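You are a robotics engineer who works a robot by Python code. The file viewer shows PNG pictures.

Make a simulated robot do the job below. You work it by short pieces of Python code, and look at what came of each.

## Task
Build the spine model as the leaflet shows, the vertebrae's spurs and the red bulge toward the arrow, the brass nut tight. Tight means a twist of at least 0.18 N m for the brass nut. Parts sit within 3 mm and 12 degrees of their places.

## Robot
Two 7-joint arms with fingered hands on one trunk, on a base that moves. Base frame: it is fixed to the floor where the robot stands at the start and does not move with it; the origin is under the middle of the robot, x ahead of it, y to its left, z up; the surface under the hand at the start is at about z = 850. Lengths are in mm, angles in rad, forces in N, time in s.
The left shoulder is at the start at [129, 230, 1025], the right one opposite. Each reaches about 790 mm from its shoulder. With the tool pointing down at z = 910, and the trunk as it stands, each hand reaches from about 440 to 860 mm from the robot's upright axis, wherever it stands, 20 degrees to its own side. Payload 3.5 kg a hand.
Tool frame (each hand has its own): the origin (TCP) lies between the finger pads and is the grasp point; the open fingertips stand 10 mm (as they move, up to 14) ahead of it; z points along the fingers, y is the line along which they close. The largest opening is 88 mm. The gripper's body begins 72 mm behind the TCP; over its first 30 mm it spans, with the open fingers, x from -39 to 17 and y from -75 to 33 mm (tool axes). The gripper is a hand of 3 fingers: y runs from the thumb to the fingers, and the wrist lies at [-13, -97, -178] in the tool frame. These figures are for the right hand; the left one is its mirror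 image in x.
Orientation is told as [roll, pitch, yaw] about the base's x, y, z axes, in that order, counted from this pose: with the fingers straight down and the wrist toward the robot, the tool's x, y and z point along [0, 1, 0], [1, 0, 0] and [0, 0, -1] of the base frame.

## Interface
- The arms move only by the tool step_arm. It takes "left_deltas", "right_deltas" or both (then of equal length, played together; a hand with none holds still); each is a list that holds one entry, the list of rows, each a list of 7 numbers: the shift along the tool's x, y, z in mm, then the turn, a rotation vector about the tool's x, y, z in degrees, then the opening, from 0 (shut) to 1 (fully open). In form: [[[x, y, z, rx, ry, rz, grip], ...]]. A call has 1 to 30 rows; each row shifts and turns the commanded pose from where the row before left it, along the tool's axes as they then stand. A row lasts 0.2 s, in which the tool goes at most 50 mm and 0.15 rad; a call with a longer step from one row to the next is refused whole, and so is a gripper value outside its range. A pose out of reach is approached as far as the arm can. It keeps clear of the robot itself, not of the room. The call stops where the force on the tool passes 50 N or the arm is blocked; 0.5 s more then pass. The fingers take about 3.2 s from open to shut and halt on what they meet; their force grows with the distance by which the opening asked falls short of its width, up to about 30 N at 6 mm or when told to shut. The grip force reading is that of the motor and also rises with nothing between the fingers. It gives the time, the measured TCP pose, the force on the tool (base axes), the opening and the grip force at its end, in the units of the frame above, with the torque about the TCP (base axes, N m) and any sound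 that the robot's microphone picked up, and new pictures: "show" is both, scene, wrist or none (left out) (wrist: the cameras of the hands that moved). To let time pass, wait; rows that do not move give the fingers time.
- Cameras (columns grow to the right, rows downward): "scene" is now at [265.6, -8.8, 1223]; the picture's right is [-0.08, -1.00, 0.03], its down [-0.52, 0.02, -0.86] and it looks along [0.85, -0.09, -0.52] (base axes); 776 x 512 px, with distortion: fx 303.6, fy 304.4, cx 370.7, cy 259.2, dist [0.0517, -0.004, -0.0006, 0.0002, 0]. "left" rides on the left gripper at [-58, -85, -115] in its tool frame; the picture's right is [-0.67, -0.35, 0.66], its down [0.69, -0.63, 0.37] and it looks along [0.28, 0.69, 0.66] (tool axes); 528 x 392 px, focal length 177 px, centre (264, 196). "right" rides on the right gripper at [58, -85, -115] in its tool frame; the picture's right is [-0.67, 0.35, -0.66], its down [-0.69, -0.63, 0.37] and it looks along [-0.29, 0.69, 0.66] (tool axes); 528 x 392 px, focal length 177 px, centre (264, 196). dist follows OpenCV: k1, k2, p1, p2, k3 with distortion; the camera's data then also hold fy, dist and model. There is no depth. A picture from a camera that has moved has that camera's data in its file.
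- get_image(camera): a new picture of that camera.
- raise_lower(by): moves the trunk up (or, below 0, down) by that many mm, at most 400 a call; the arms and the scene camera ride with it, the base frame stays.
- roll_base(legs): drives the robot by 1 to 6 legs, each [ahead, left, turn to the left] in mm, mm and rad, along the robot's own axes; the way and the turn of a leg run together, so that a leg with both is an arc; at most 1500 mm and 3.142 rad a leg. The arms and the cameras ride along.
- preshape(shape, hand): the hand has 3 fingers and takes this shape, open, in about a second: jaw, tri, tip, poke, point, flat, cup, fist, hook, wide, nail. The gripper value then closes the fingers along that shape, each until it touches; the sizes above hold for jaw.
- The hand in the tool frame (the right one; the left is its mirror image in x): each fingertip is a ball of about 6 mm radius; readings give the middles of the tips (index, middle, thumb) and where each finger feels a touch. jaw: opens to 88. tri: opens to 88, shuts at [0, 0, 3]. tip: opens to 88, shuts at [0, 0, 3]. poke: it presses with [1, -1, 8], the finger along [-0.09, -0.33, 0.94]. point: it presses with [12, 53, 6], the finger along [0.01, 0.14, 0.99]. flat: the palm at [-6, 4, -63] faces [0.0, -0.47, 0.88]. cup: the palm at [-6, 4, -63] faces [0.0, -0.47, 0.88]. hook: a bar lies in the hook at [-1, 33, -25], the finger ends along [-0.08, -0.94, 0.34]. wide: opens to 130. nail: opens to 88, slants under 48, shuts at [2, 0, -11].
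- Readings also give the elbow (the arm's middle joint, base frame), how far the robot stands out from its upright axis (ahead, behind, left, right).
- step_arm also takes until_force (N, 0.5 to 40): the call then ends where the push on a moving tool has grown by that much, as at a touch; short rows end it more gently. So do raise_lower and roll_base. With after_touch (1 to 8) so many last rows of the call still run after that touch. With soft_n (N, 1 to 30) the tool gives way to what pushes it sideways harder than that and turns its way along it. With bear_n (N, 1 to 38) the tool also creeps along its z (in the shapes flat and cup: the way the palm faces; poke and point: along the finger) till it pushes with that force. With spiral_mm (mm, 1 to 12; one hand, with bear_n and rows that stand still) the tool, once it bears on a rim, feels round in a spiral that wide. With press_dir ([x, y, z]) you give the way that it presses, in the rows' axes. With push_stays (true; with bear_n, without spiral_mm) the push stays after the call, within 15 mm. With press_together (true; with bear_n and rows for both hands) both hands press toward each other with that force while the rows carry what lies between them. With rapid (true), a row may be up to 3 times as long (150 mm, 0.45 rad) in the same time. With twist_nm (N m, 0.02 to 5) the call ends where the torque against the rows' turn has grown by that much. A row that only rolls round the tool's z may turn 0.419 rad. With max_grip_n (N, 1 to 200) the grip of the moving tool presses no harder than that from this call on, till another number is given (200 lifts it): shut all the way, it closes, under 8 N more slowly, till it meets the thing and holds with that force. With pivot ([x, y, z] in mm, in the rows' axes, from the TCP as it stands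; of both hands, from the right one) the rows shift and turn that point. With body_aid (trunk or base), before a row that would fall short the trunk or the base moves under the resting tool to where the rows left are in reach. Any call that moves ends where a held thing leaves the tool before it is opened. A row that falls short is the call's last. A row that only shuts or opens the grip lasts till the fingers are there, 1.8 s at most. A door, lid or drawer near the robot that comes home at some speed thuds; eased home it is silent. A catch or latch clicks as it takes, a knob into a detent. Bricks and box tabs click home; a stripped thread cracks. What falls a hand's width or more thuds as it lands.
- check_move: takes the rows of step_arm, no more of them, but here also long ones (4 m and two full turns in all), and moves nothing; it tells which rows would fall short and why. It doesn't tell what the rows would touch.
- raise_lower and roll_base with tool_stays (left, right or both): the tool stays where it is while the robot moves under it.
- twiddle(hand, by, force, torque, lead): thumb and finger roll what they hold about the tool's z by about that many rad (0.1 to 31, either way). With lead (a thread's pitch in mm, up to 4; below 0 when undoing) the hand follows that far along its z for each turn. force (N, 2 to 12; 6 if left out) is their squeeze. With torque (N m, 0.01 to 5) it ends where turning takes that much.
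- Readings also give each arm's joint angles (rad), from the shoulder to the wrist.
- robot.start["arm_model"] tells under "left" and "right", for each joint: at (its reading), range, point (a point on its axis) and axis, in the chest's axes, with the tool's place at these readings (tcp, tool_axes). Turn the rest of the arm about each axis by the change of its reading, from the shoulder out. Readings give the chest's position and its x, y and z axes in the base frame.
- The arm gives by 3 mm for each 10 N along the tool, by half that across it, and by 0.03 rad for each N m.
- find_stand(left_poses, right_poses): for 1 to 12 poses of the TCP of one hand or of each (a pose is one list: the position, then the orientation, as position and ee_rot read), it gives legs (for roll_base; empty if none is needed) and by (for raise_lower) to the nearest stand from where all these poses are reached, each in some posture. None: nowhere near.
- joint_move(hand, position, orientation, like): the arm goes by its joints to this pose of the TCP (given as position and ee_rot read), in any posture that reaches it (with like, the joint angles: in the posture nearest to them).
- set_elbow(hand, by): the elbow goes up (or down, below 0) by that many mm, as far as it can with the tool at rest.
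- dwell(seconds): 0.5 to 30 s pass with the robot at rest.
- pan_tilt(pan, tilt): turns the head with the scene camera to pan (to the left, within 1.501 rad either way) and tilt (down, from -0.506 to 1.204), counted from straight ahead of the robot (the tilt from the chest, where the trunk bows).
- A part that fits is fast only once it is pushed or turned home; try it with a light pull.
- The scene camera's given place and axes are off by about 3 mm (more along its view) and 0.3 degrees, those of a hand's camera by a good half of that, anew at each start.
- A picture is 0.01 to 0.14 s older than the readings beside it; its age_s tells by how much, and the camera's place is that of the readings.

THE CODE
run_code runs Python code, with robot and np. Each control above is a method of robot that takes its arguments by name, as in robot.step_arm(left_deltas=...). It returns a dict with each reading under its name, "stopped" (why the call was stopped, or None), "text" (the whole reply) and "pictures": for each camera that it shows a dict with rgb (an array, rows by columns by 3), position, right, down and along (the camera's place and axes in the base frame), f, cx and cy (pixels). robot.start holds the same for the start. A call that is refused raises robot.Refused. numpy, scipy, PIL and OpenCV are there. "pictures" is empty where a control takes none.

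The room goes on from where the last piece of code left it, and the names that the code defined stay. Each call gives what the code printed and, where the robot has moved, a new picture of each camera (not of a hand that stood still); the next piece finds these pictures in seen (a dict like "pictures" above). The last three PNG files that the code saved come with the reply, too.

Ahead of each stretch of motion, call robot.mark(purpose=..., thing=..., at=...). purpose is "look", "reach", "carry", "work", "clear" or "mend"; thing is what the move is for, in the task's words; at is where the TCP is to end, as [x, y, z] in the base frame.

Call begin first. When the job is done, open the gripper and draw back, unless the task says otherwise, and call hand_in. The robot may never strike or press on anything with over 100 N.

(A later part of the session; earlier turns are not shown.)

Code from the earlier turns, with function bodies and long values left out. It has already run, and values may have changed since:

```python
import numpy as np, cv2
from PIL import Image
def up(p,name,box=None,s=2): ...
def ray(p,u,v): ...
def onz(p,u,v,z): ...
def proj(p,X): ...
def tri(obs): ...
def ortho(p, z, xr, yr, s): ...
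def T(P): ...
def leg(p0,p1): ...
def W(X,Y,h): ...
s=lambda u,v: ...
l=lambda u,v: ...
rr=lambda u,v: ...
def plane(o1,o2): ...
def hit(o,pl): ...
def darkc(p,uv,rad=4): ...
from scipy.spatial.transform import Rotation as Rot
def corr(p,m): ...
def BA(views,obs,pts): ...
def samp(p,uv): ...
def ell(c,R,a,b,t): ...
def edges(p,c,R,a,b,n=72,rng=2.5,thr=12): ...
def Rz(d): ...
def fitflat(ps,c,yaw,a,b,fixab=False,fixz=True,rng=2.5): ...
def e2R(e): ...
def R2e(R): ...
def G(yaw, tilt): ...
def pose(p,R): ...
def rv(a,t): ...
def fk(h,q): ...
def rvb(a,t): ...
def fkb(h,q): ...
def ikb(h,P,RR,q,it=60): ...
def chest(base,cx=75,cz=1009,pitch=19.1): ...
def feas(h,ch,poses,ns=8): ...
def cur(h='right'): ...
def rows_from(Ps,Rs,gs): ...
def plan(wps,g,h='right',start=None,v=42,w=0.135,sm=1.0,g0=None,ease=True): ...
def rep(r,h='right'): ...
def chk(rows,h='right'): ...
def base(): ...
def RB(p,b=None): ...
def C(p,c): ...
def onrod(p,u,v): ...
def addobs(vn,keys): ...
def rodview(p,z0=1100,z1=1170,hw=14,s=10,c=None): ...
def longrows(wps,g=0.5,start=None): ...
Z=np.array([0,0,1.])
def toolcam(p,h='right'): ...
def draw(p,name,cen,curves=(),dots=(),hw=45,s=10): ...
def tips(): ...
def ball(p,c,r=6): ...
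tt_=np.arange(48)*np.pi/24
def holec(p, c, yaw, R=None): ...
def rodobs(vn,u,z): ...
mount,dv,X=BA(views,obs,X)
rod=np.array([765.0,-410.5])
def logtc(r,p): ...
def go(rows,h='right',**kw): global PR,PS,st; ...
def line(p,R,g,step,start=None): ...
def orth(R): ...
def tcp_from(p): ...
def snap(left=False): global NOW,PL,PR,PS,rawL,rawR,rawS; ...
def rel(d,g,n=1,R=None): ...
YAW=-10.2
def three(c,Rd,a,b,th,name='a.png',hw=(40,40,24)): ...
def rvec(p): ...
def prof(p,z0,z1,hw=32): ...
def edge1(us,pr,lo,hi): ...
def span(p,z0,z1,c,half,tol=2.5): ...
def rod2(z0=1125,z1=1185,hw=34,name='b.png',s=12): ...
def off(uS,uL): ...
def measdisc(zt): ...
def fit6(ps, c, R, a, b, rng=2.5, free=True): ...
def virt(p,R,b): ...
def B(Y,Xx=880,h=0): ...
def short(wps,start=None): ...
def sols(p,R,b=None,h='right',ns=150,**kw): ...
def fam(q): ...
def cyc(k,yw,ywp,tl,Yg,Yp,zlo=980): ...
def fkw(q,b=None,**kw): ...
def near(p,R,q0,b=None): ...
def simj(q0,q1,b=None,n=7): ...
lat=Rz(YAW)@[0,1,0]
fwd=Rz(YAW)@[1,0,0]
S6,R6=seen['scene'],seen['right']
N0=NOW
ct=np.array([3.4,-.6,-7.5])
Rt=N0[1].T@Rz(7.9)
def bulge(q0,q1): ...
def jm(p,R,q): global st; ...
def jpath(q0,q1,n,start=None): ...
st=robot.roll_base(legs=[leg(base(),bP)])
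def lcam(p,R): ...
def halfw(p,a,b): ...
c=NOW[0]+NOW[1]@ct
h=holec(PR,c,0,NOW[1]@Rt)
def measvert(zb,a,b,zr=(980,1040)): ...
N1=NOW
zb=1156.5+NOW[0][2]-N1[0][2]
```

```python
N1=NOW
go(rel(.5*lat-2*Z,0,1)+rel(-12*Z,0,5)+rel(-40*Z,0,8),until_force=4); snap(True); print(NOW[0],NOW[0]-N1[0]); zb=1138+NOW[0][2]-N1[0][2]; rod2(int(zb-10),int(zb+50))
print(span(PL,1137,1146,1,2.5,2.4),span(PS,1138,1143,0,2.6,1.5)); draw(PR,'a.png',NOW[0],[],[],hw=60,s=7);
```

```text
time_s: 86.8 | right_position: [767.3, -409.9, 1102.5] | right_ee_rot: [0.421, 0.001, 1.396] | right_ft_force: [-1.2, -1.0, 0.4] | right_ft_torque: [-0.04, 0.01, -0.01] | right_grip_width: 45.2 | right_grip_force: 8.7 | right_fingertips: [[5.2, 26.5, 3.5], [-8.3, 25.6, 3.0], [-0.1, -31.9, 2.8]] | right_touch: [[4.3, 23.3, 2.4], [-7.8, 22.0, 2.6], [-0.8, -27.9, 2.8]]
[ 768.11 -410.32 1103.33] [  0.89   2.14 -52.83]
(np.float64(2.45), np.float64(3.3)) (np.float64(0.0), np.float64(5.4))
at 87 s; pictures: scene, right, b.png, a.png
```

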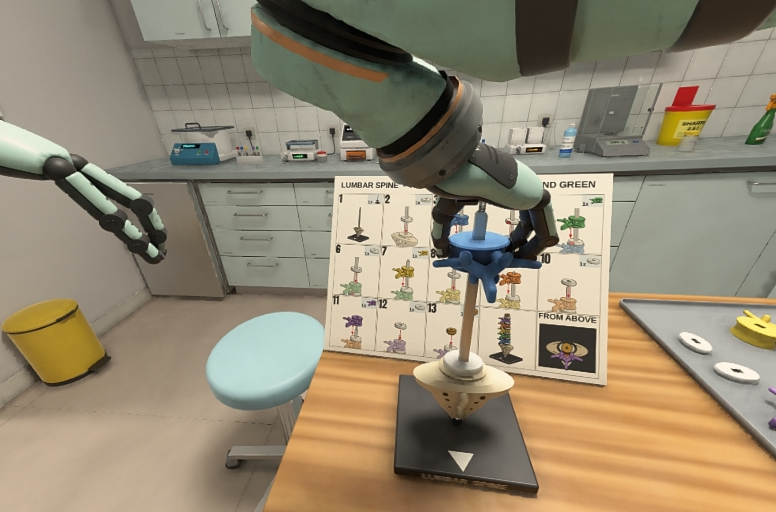

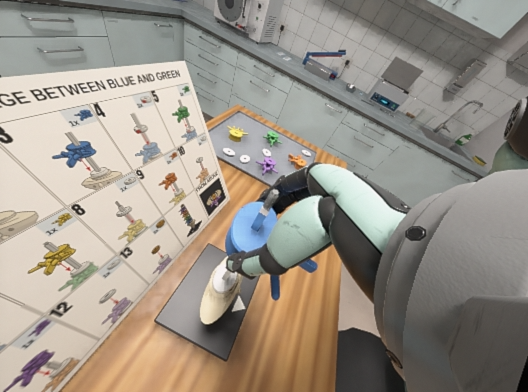

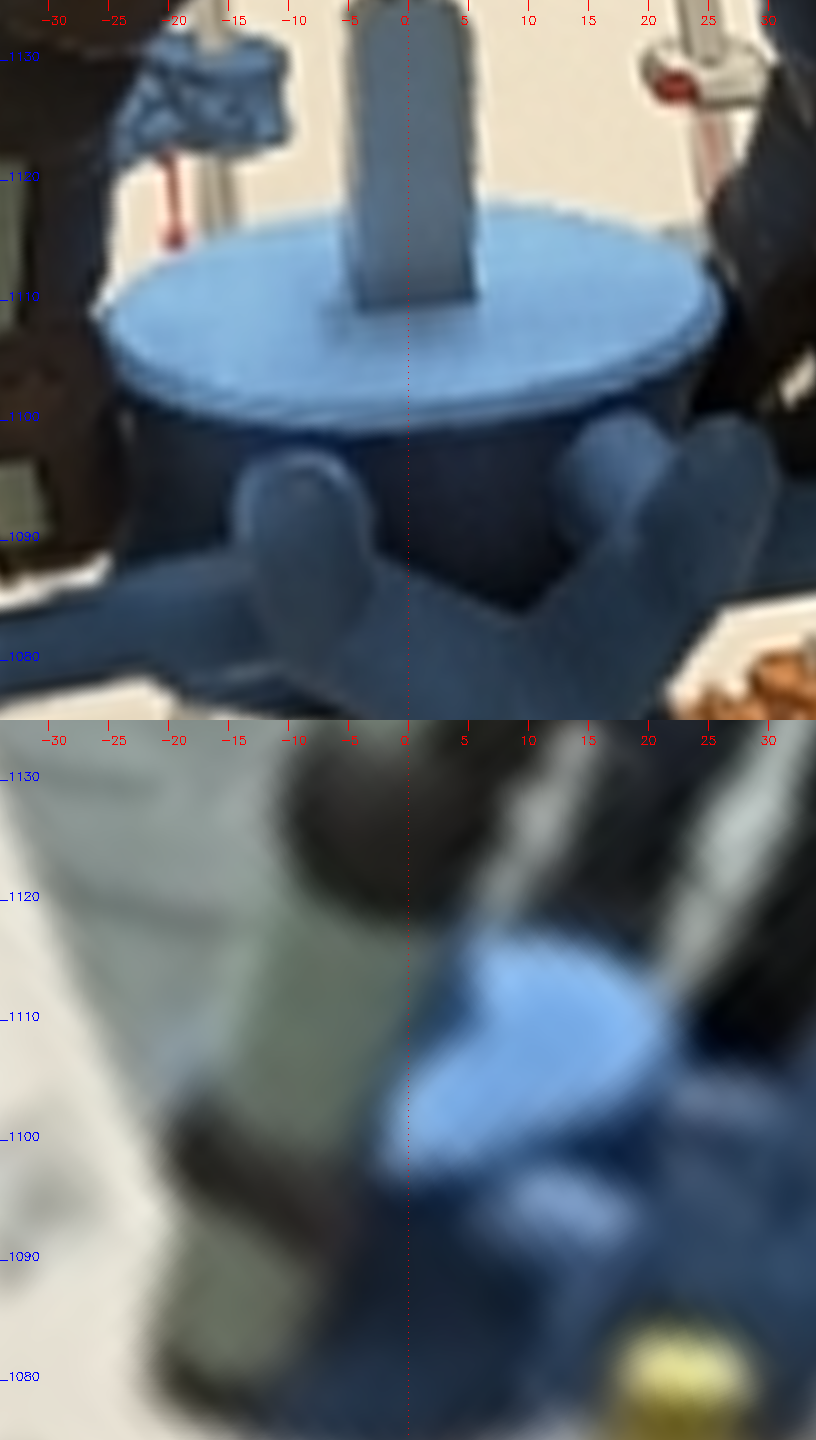

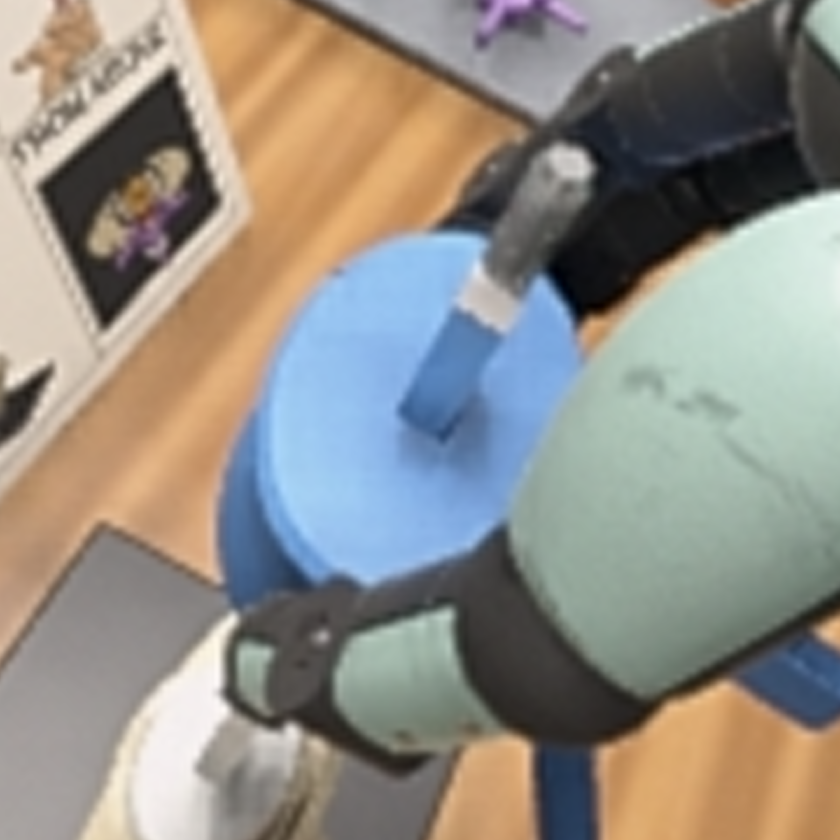

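```python
N1=NOW
go(rel([-.3,-.4,-5],0,1)+rel(-111*Z,0,12)+rel(-7*Z,0,5),until_force=4); snap(True); print(NOW[0],NOW[0]-N1[0])
```

```text
time_s: 93.2 | right_position: [767.3, -410.5, 982.1] | right_ee_rot: [0.418, 0.003, 1.395] | right_ft_force: [-1.5, -0.4, 0.2] | right_ft_torque: [0.02, 0.03, -0.01] | right_grip_width: 43.5 | right_grip_force: 9.2 | right_fingertips: [[5.2, 26.5, 3.5], [-8.3, 25.6, 3.0], [0.2, -30.9, 0.9]] | right_touch: [[4.3, 23.5, 2.9], [-7.4, 21.3, 3.2], [-1.0, -26.6, 2.1]] | stopped in row 18 (right hand): the force on the tool changed by as much as was asked; the commanded pose now lies on the row's line, as far along as the tool got
[ 766.19 -410.16  980.69] [  -1.92    0.16 -122.64]
at 93 s; pictures: scene, right
```

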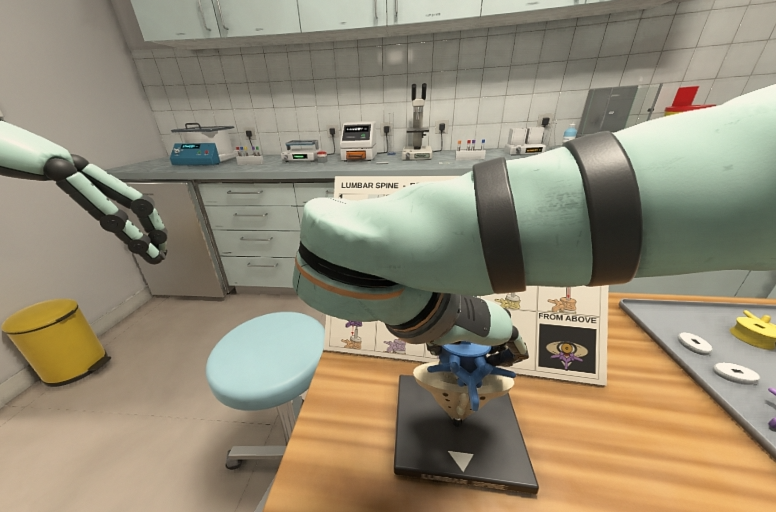

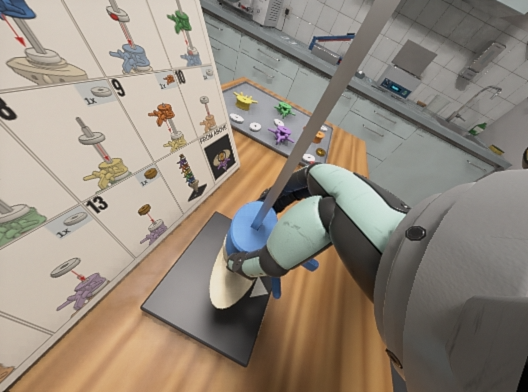

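```python
k='red'
def around(p,k,yaws,half,name='a.png',z=860):
    c=X[k]; im=ortho(p,z,(c[0]-70,c[0]+70),(c[1]-70,c[1]+70),5).copy()
    for yw in yaws:
        for sg in (1,-1):
            d=sg*half*np.array([np.cos(np.radians(yw)),np.sin(np.radians(yw))]); cv2.circle(im,(int(350-5*d[1]),int(350-5*d[0])),35,(255,0,0),1)
    return im
Image.fromarray(np.hstack([around(C(S6,'S'),k,[42],32.5),around(C(R6,'R'),k,[42],32.5)])).save('a.png')
print(holec(C(R6,'R'),X[k],42),fitflat([C(R6,'R')],X[k],42,20.8,15))
def GP(yaw,tilt,pitch): return Rz(yaw)@Rot.from_euler('y',pitch,degrees=True).as_matrix()@G(0,tilt)
Rg=GP(42,23,2); ph=np.r_[X[k][:2],905]
def leave80(): return [(NOW[0]+8*fwd+36*Z,NOW[1]),(NOW[0]+80*fwd+50*Z+15*lat,NOW[1]),(NOW[0]+90*fwd+45*Z+170*lat,NOW[1])]
rw=[[0,0,0,0,0,0,.8]]+plan(leave80()+[(ph+30*Z,Rg),(ph,Rg)],.8,start=NOW,v=36,sm=.6); chk(rw); print(len(rw)); print(((plan.P-NOW[0])@np.array([fwd,lat,Z]).T)[:8])
```

```text
(array([882.76, -54.2 , 860.24]), np.float64(-4.131407318083913), array([9.71, 6.01])) (array([882.57, -53.8 , 860.24,  41.67,  20.78,  15.05]), 74, np.float64(0.11268255638700986))
every row is in reach
right fingertips at the last pose, as now bent (base frame): [[900.0, -31.0, 904.0], [909.0, -41.0, 898.0], [861.0, -73.0, 905.0]]
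17
[[ -0.    -0.    -0.  ]
 [  5.38   0.43  15.33]
 [ 25.07   3.71  36.49]
 [ 55.18  11.2   45.04]
 [ 76.67  28.82  48.69]
 [ 82.78  60.17  48.51]
 [ 85.15  94.83  47.42]
 [ 87.33 129.59  46.21]]
at 93 s; pictures: scene, a.png
```

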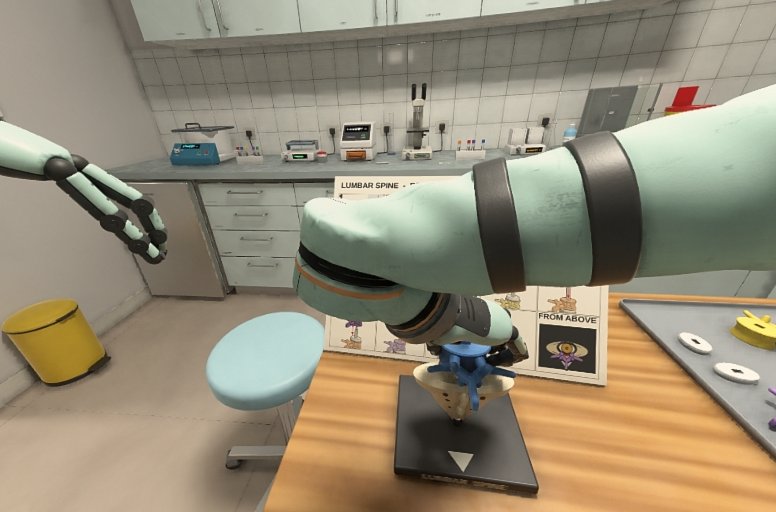

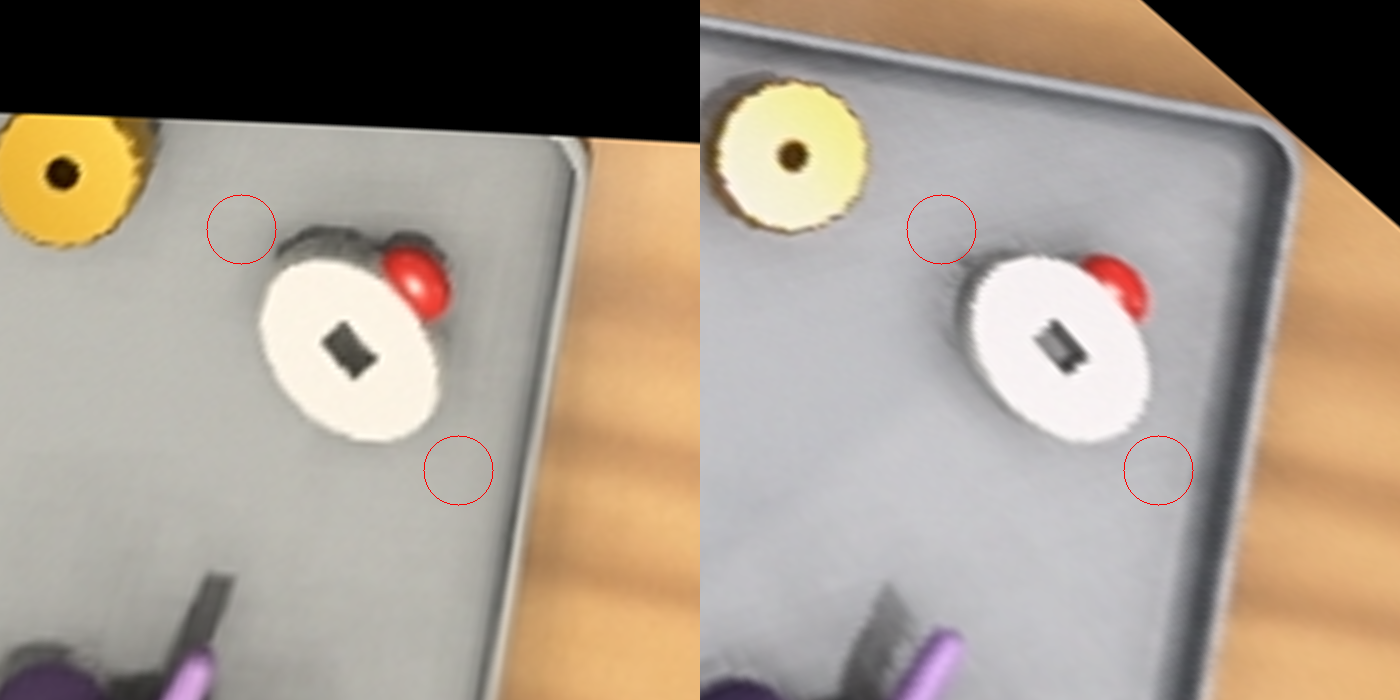

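```python
robot.mark(purpose="clear",thing="the blue vertebra",at=list(map(float,NOW[0]+80*fwd+50*Z)))
go(rw[:1],show='none')
robot.mark(purpose="reach",thing="the disc with the red bulge",at=[882.3,-52,863])
go(rw[1:],show='none'); print(st['right_joint angles'])
st=robot.preshape(shape='tip',hand='right'); snap(True)
h=holec(PR,X[k],42); f=fitflat([PR],h[0],42,20.8,15); print(NOW[0],R2e(NOW[1]),R2e(Rg),h,f)
draw(PR,'a.png',h[0],[ell(f[0][:3],Rz(f[0][3]),*f[0][4:],tt_)],[h[0]],hw=60,s=8); rod2(945,1005)
```

```text
time_s: 94.5 | right_position: [767.1, -411.1, 980.6] | right_ee_rot: [0.418, 0.003, 1.397] | right_ft_force: [0.6, 0.2, 0.2] | right_mean force: [-0.41, 0.21, 0.39] | right_ft_torque: [-0.02, 0.0, -0.03] | right_grip_width: 70.4 | right_grip_force: 0.0 | right_fingertips: [[5.5, 41.0, 3.6], [-8.9, 42.0, 3.1], [0.0, -41.9, 1.5]]
time_s: 98.8 | right_position: [883.3, -53.3, 905.5] | right_ee_rot: [0.395, 0.032, 0.732] | right_ft_force: [0.8, 0.0, -0.2] | right_ft_torque: [0.01, 0.01, 0.01] | right_grip_width: 70.5 | right_grip_force: 0.0 | right_fingertips: [[5.5, 41.0, 3.6], [-10.4, 40.9, 3.3], [0.0, -41.9, 1.5]]
[2.452, 1.548, -2.14, 2.061, -2.51, 2.358, -0.84]
[882.65 -53.65 905.42] [0.39 0.03 0.73] [0.4  0.03 0.73] (array([882.26, -52.78, 860.24]), np.float64(-0.2422262703010019), array([10.05,  5.9 ])) (array([882.1 , -52.72, 860.24,  39.85,  20.59,  15.06]), 57, np.float64(0.14077917170946258))
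at 100 s; pictures: scene, right, a.png, b.png
```

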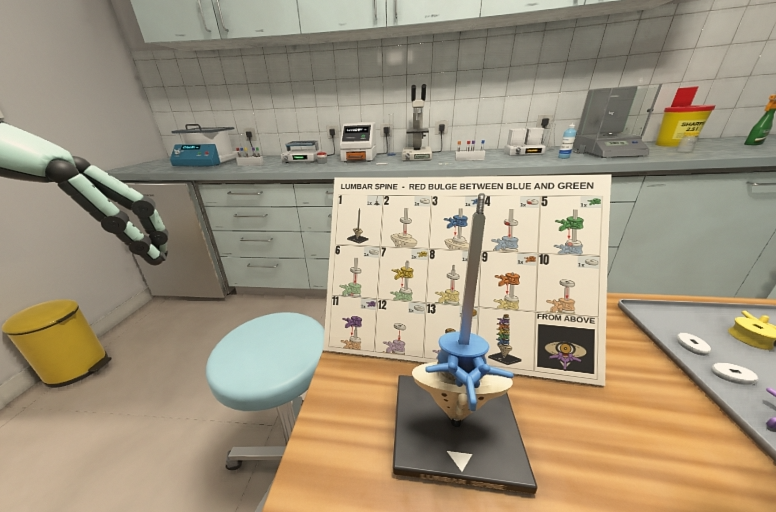

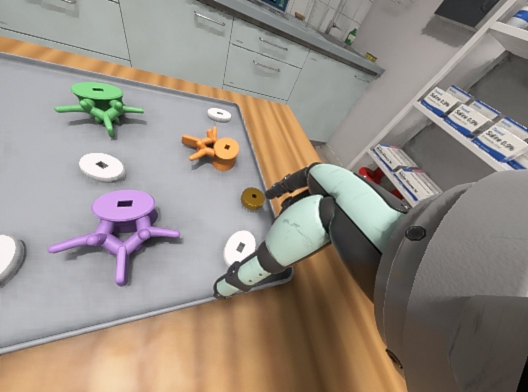

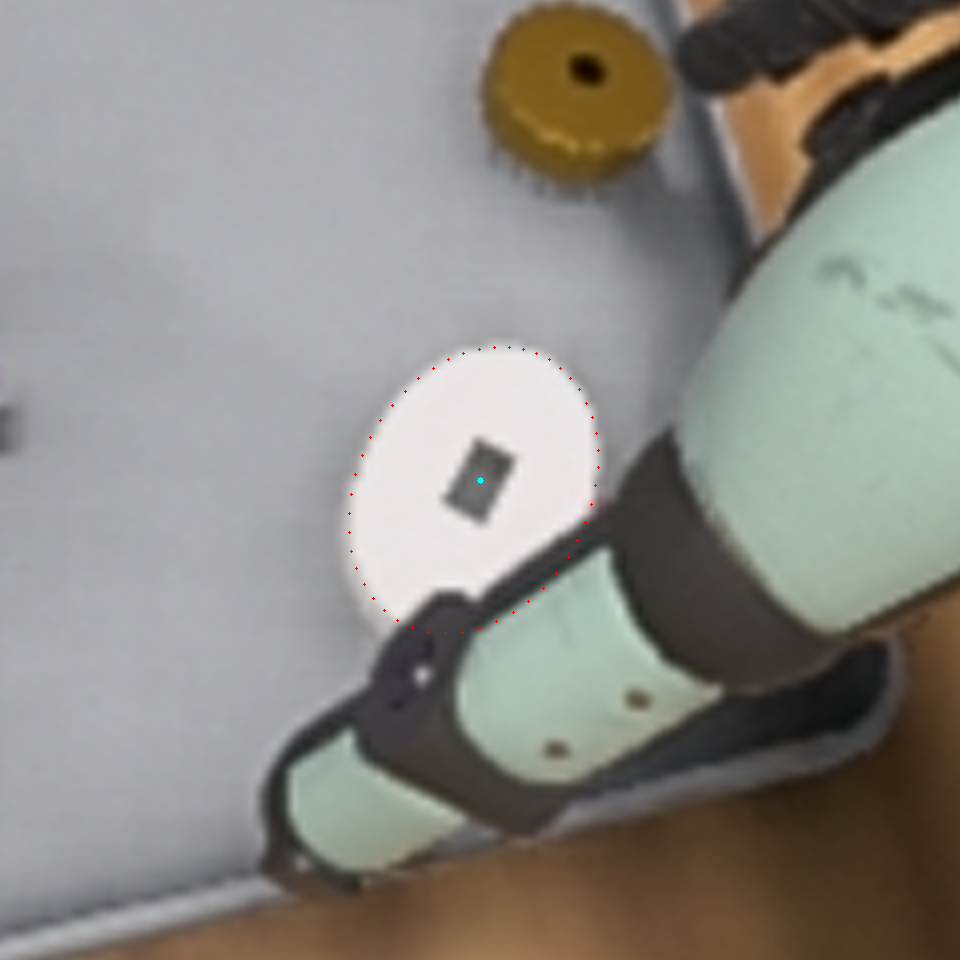

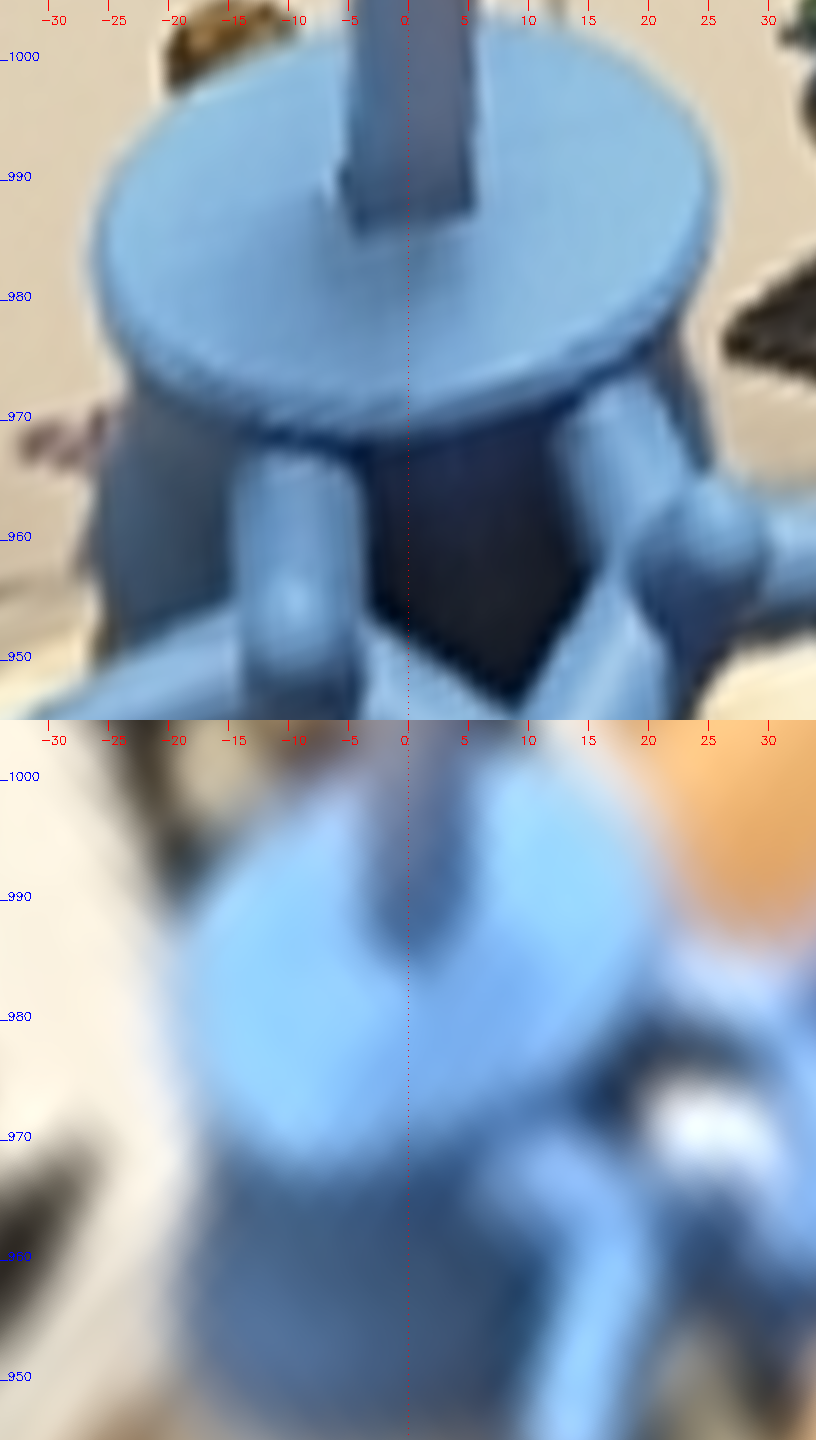

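```python
def descend(c,Rg,g,n1=7,zt=862.0):
    pg=np.r_[c[:2],0]-Rg@np.array([0,0,2.8]); pg[2]=zt
    a=pg+17*Z; d=np.linalg.norm(a-NOW[0])
    rw=line(a,Rg,g,d/n1+.01,start=NOW)+line(pg+4*Z,Rg,g,4.4,start=(a,Rg))+line(pg,Rg,g,1.01,start=(pg+4*Z,Rg))
    go(rw,until_force=3); snap()
def state(k,yw,a,b):
    h=holec(PR,X[k],yw); d=h[0]-NOW[0]-NOW[1]@[0,0,2.8]; yh=NOW[1][:,1]*[1,1,0]; yh/=np.linalg.norm(yh)
    print(NOW[0],h,'hole from pinch: along',round(d@yh,2),'across',round(d@np.cross(Z,yh),2),'world',d)
    draw(PR,'a.png',h[0],[ell(h[0],Rz(yw),a,b,tt_)],[h[0]],hw=55,s=8); return h,d
Rg=GP(41,23,2)
descend(h[0]+Rg[:,1]*.8,Rg,.58); h,d=state(k,41,20.7,15)
```

```text
time_s: 102.8 | right_position: [885.9, -54.3, 865.0] | right_ee_rot: [0.404, 0.039, 0.723] | right_ft_force: [0.8, 0.0, 0.9] | right_ft_torque: [0.02, -0.06, 0.0] | right_grip_width: 52.5 | right_grip_force: 0.0 | right_fingertips: [[0.3, 32.1, 2.9], [-8.1, -2.9, -40.0], [0.3, -31.6, 2.7]] | right_touch: [[-3.8, 33.2, 9.6], -, -] | stopped in row 12 (right hand): the force on the tool changed by as much as was asked; the commanded pose now lies on the row's line, as far along as the tool got
[884.85 -53.51 864.64] (array([882.87, -52.72, 860.24]), np.float64(1.123086832881231), array([9.93, 6.14])) hole from pinch: along -0.86 across 0.8 world [-1.17  0.03 -1.83]
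at 103 s; pictures: scene, right, a.png
```

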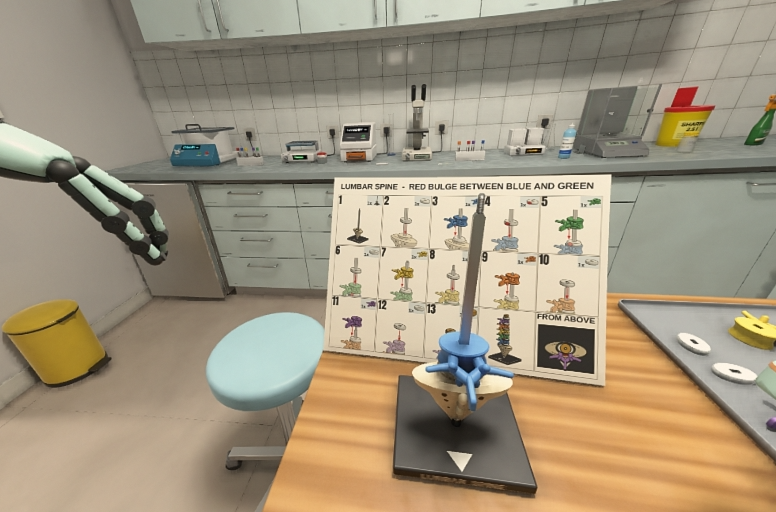

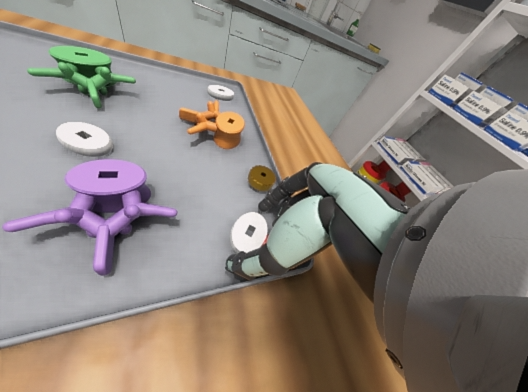

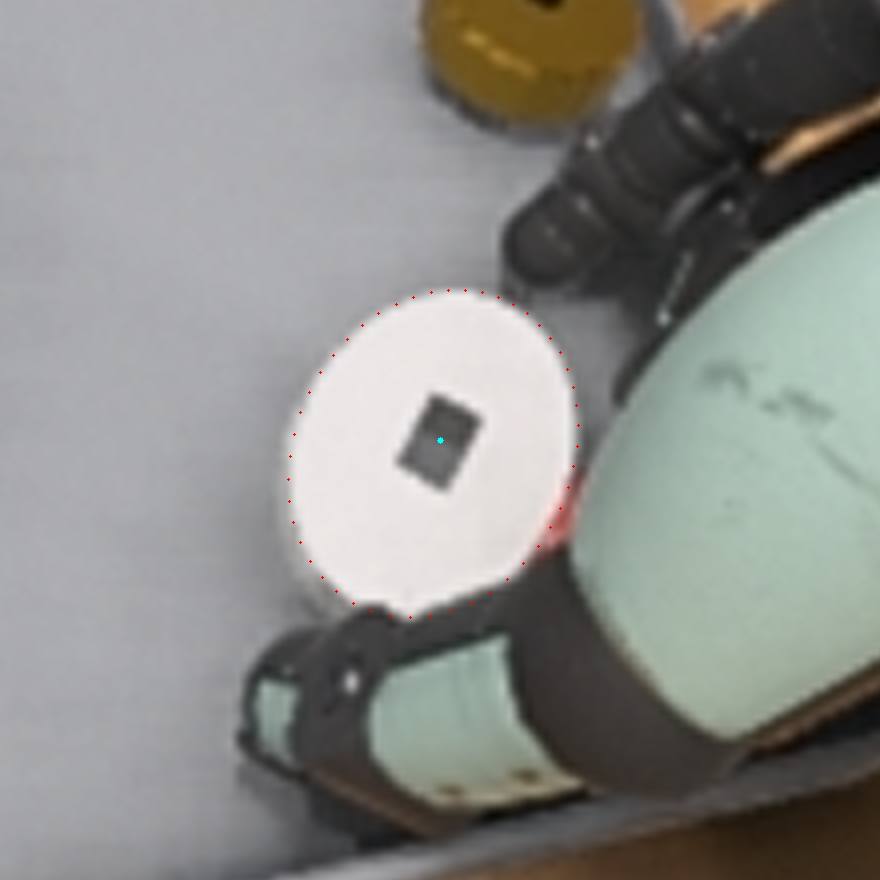

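```python
hx=np.array([np.cos(np.radians(23)),0,np.sin(np.radians(23))])
row=rel([-.6,.5,-1.0],.58)[0]; row=row[:3]+list(map(float,-2.0*hx))+[.58]
def closelift(k,yw,a,b,pre,thing,zt,gmax=8,wmin=20):
    global N0,ct,Rt
    go(pre+[[0,0,0,0,0,0,0.]]*4,max_grip_n=gmax); snap(); h=holec(PR,X[k],yw); print(NOW[0],h,NOW[1].T@(h[0]-NOW[0]))
    im=draw(PR,'a.png',h[0],[ell(h[0],Rz(yw),a,b,tt_)],[h[0]],hw=45,s=8)
    N0=NOW; ct=NOW[1].T@(h[0]-NOW[0]); Rt=NOW[1].T@Rz(yw)
    if st['right_grip_force']>2.5 and st['right_grip_width']>wmin:
        robot.mark(purpose="carry",thing=thing,at=[765,-410.5,zt])
        go(rel([0,0,4],0,2)+rel([0,0,14],0,2)); snap(); c=NOW[0]+NOW[1]@ct; h=holec(PR,c,0,NOW[1]@Rt); print(NOW[0],h,NOW[1].T@(h[0]-NOW[0]))
        Image.fromarray(np.hstack([im,draw(PR,None,c,[ell(c,NOW[1]@Rt,a,b,tt_)],[c],hw=45,s=8)])).save('a.png')
closelift(k,41,20.7,15,[row],"the disc with the red bulge",1000)
```

```text
time_s: 104.8 | right_position: [883.5, -50.6, 864.9] | right_ee_rot: [0.41, 0.006, 0.722] | right_ft_force: [0.6, 0.2, -0.2] | right_mean force: [0.35, -0.17, 0.01] | right_ft_torque: [-0.01, 0.01, -0.02] | right_grip_width: 37.0 | right_grip_force: 8.3 | right_fingertips: [[-0.2, 22.8, 2.8], [-8.2, -3.3, -46.1], [0.0, -26.3, 2.7]] | right_touch: [[-0.6, 20.5, 3.2], -, [-1.3, -21.5, 1.9]]
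[884.29 -51.76 865.13] (array([885.16, -52.48, 860.24]), np.float64(-0.3067846102950382), array([10.19,  6.09])) [-2.96  0.22  4.05]
time_s: 106.1 | right_position: [884.8, -51.8, 882.7] | right_ee_rot: [0.403, 0.0, 0.722] | right_ft_force: [0.4, -1.0, -0.6] | right_ft_torque: [-0.01, 0.03, 0.0] | right_grip_width: 37.4 | right_grip_force: 8.2 | right_fingertips: [[-0.2, 22.8, 2.8], [-8.7, -1.7, -50.6], [0.4, -26.3, 1.6]] | right_touch: [[-0.8, 20.9, 3.2], -, [-1.2, -21.7, 2.2]]
[885.15 -51.21 882.1 ] (array([886.07, -51.85, 877.21]), np.float64(0.21856025748162883), array([9.68, 5.76])) [-2.91  0.27  4.07]
at 106 s; pictures: scene, right, a.png
```

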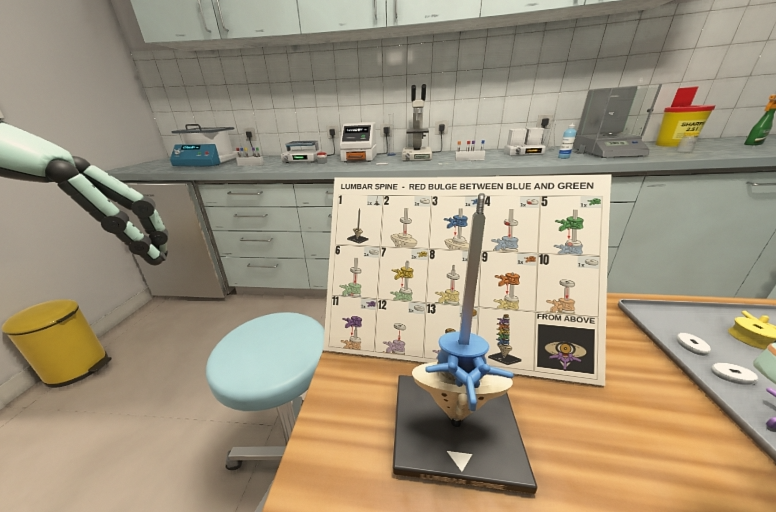

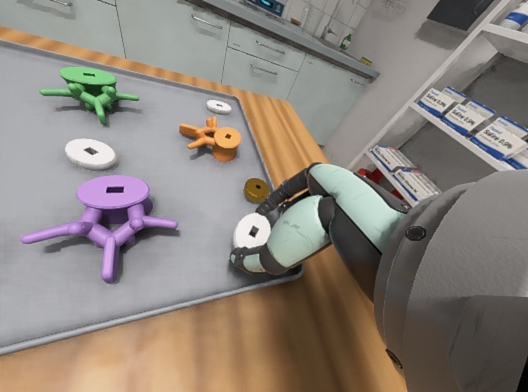

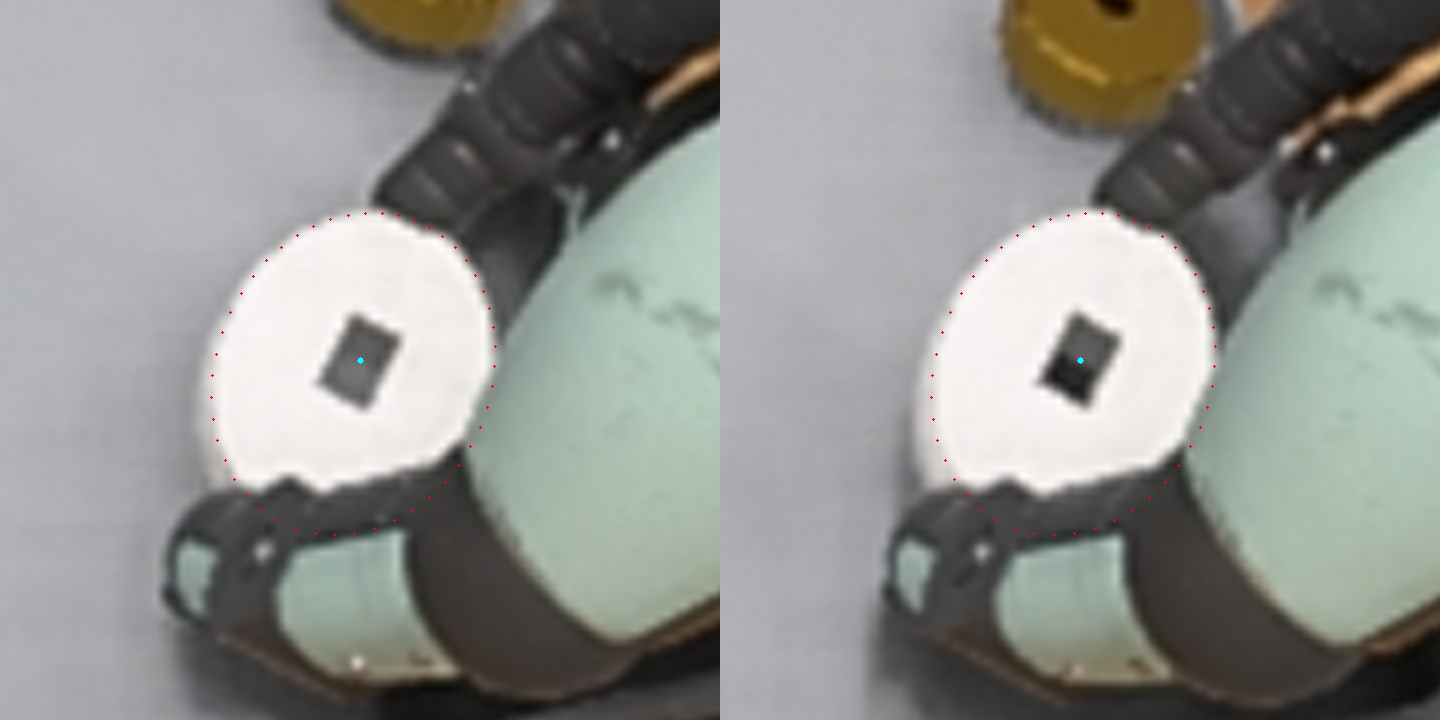

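```python
Rt=N0[1].T@Rz(41)
Rp=Rz(YAW+90)@Rt.T; pp=np.r_[rod,1175]-Rp@ct; print(pp,R2e(Rp))
rw=plan([(NOW[0]+[-10,-10,70],NOW[1]),(pp+lat*70+12*Z,Rp),(pp,Rp)],0,start=NOW,v=38); t=robot.check_move(right_deltas=[rw])['text']; print(t); print(((plan.P-pp)@np.array([fwd,lat,Z]).T)[-6:])
if 'short' not in t:
    go(rw); snap(True); print(NOW[0],R2e(NOW[1])); three(NOW[0]+NOW[1]@ct,NOW[1]@Rt,20.7,15,8,hw=(40,45,30)); rod2(1130,1190)
```

```text
[ 763.88 -410.49 1179.9 ] [0.41 0.01 1.4 ]
every row is in reach
right fingertips at the last pose, as now bent (base frame): [[766.0, -388.0, 1177.0], [790.0, -417.0, 1223.0], [758.0, -436.0, 1179.0]]
[[ 12.18 144.92 -49.28]
 [  7.61 115.95 -26.46]
 [  3.63  85.97  -7.37]
 [  1.11  53.44   2.39]
 [  0.17  18.16   2.08]
 [  0.     0.     0.  ]]
time_s: 109.6 | right_position: [761.4, -411.7, 1180.7] | right_ee_rot: [0.409, 0.007, 1.393] | right_ft_force: [0.2, 0.3, 0.1] | right_ft_torque: [-0.01, -0.01, -0.01] | right_grip_width: 37.2 | right_grip_force: 7.8 | right_fingertips: [[-0.2, 22.8, 2.8], [-8.7, -1.7, -50.6], [0.4, -26.3, 1.6]] | right_touch: [[-0.4, 20.5, 2.9], -, [-0.7, -21.3, 2.1]]
[ 761.44 -411.06 1180.18] [0.41 0.01 1.39]
at 110 s; pictures: scene, right, a.png, b.png
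```

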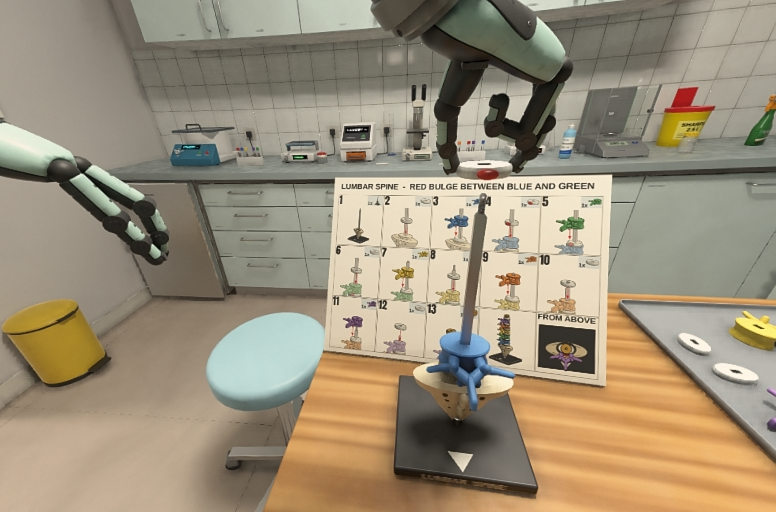

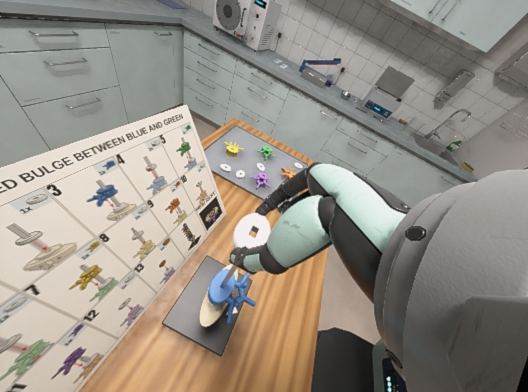

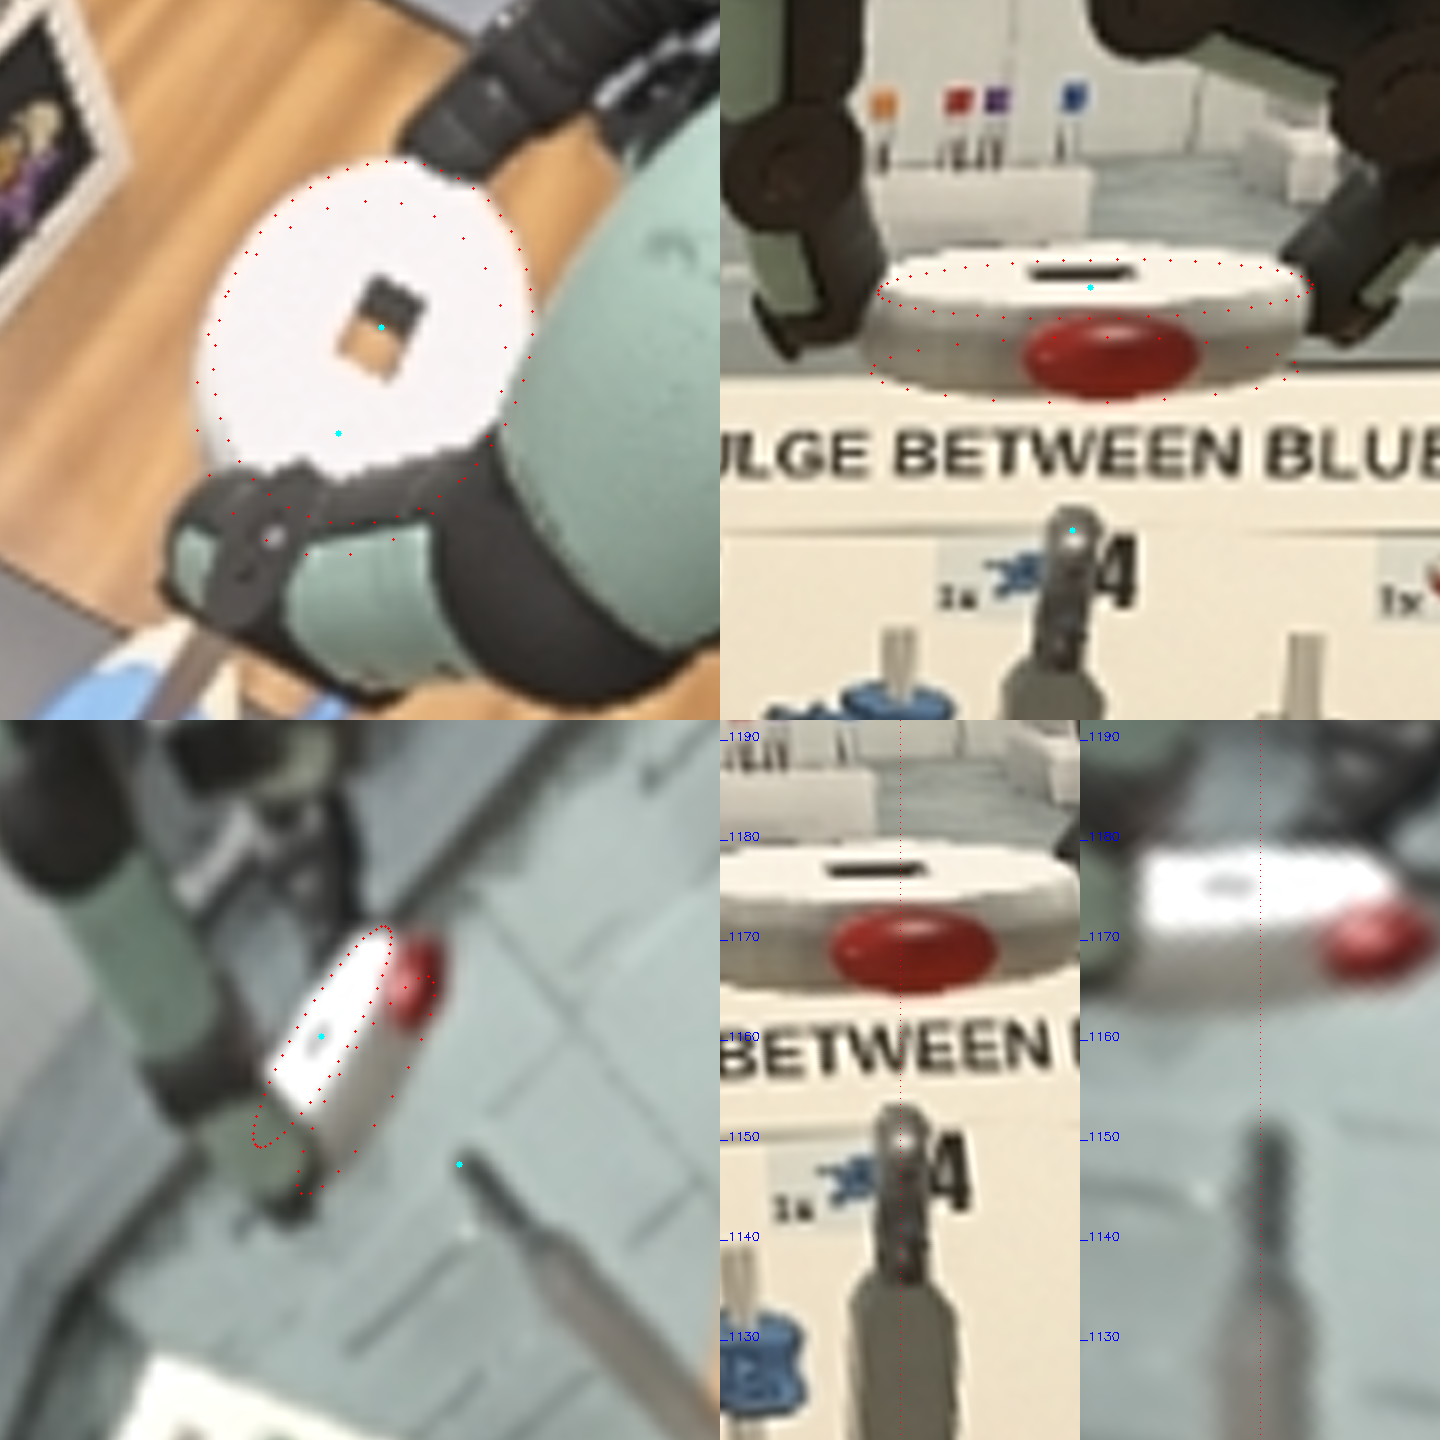

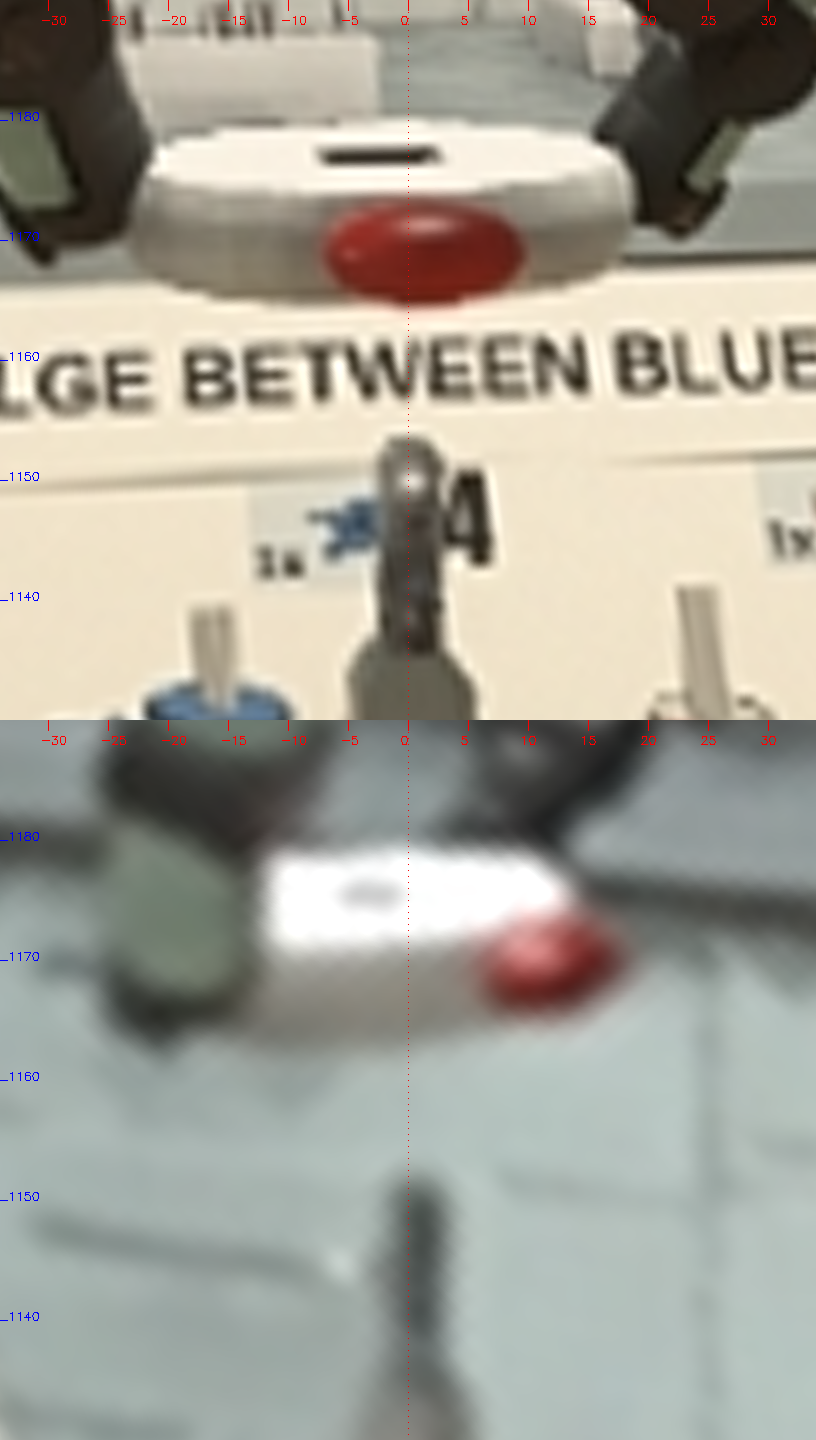

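```python
def holeuz(p,u0,z0,du=8,dz=2.2):
    for it in range(3):
        Zs,U=np.meshgrid(np.arange(z0-dz,z0+dz,.1),np.arange(u0-du,u0+du,.1),indexing='ij')
        g=samp(p,proj(p,np.r_[rod,0]+U[...,None]*rvec(p)+Zs[...,None]*Z)).mean(-1); hi=np.percentile(g,75); w=np.clip((hi-g)/(hi-g.min()+1e-6)-.3,0,.4)
        n,lab=cv2.connectedComponents((w>0).astype(np.uint8))
        if n<2: return np.nan,np.nan
        sc=[(w*(lab==i)*np.exp(-((U-u0)**2/30+(Zs-z0)**2/4))).sum() for i in range(1,n)]; w=w*(lab==1+int(np.argmax(sc)))
        u0,z0=(w*U).sum()/w.sum(),(w*Zs).sum()/w.sum()
    return round(u0,2),round(z0,1)
def meas(zr):
    c=NOW[0]+NOW[1]@ct; d=c-np.r_[rod,0]
    sS=span(PS,1120,1130,0,5.2,1.8)[0]; sS2=span(PS,1138,1142,0,2.6,1.5)[0]; hS=holeuz(PS,d@rvec(PS),c[2],dz=2.0)
    sL=span(PL,1138,1146,1,2.5,2.4); sL2=span(PL,1118,1130,1,4.9,2.4); hL=holeuz(PL,d@rvec(PL),c[2]-.5,6,2.6)
    rR=span(PR,*zr,0,abs(rvec(PR)@lat)*4.7+abs(rvec(PR)@fwd)*2.8,3); uR=d@rvec(PR)-rR[0]
    o=np.r_[off(hS[0]-(sS+sS2)/2,hL[0]-(sL[0]+sL2[0])/2),0]
    print('S',sS,sS2,np.array(hS),'L',np.array(sL),np.array(sL2),np.array(hL),'R rod',np.array(rR),'\n fwd,lat from S+L',round(o@fwd,2),round(o@lat,2),'| R',round(uR,2),'| abs',round(d@fwd,2),round(d@lat,2),'ztop',c[2].round(1)); return o
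o=meas((1020,1060))
go(rel(3.2*fwd+1.8*lat-11.5*Z,0,3)); snap(True); o=meas((1020,1060)); rod2(1130,1190)
```

```text
S 0.35 0.1 [  -2.36 1177.  ] L [0.7 4.6] [0.55 9.7 ] [  -3.13 1175.5 ] R rod [0.95 6.7 ] 
 fwd,lat from S+L -3.21 -1.95 | R -3.14 | abs -2.3 -0.99 ztop 1175.3
time_s: 111.2 | right_position: [766.3, -410.6, 1168.6] | right_ee_rot: [0.41, 0.005, 1.392] | right_ft_force: [-0.2, -0.5, 0.0] | right_ft_torque: [0.02, 0.02, 0.01] | right_grip_width: 37.2 | right_grip_force: 8.3 | right_fingertips: [[-0.2, 22.8, 2.8], [-8.7, -1.7, -50.6], [0.4, -26.3, 1.6]] | right_touch: [[-0.7, 20.0, 2.9], -, [-1.2, -21.7, 1.8]]
S 0.3 0.15 [   0.95 1165.  ] L [0.2 4.6] [0.25 9.9 ] [   1.1 1163.8] R rod [1.  6.6] 
 fwd,lat from S+L 0.67 0.6 | R 0.39 | abs 1.46 1.16 ztop 1163.8
at 111 s; pictures: scene, right, b.png
```

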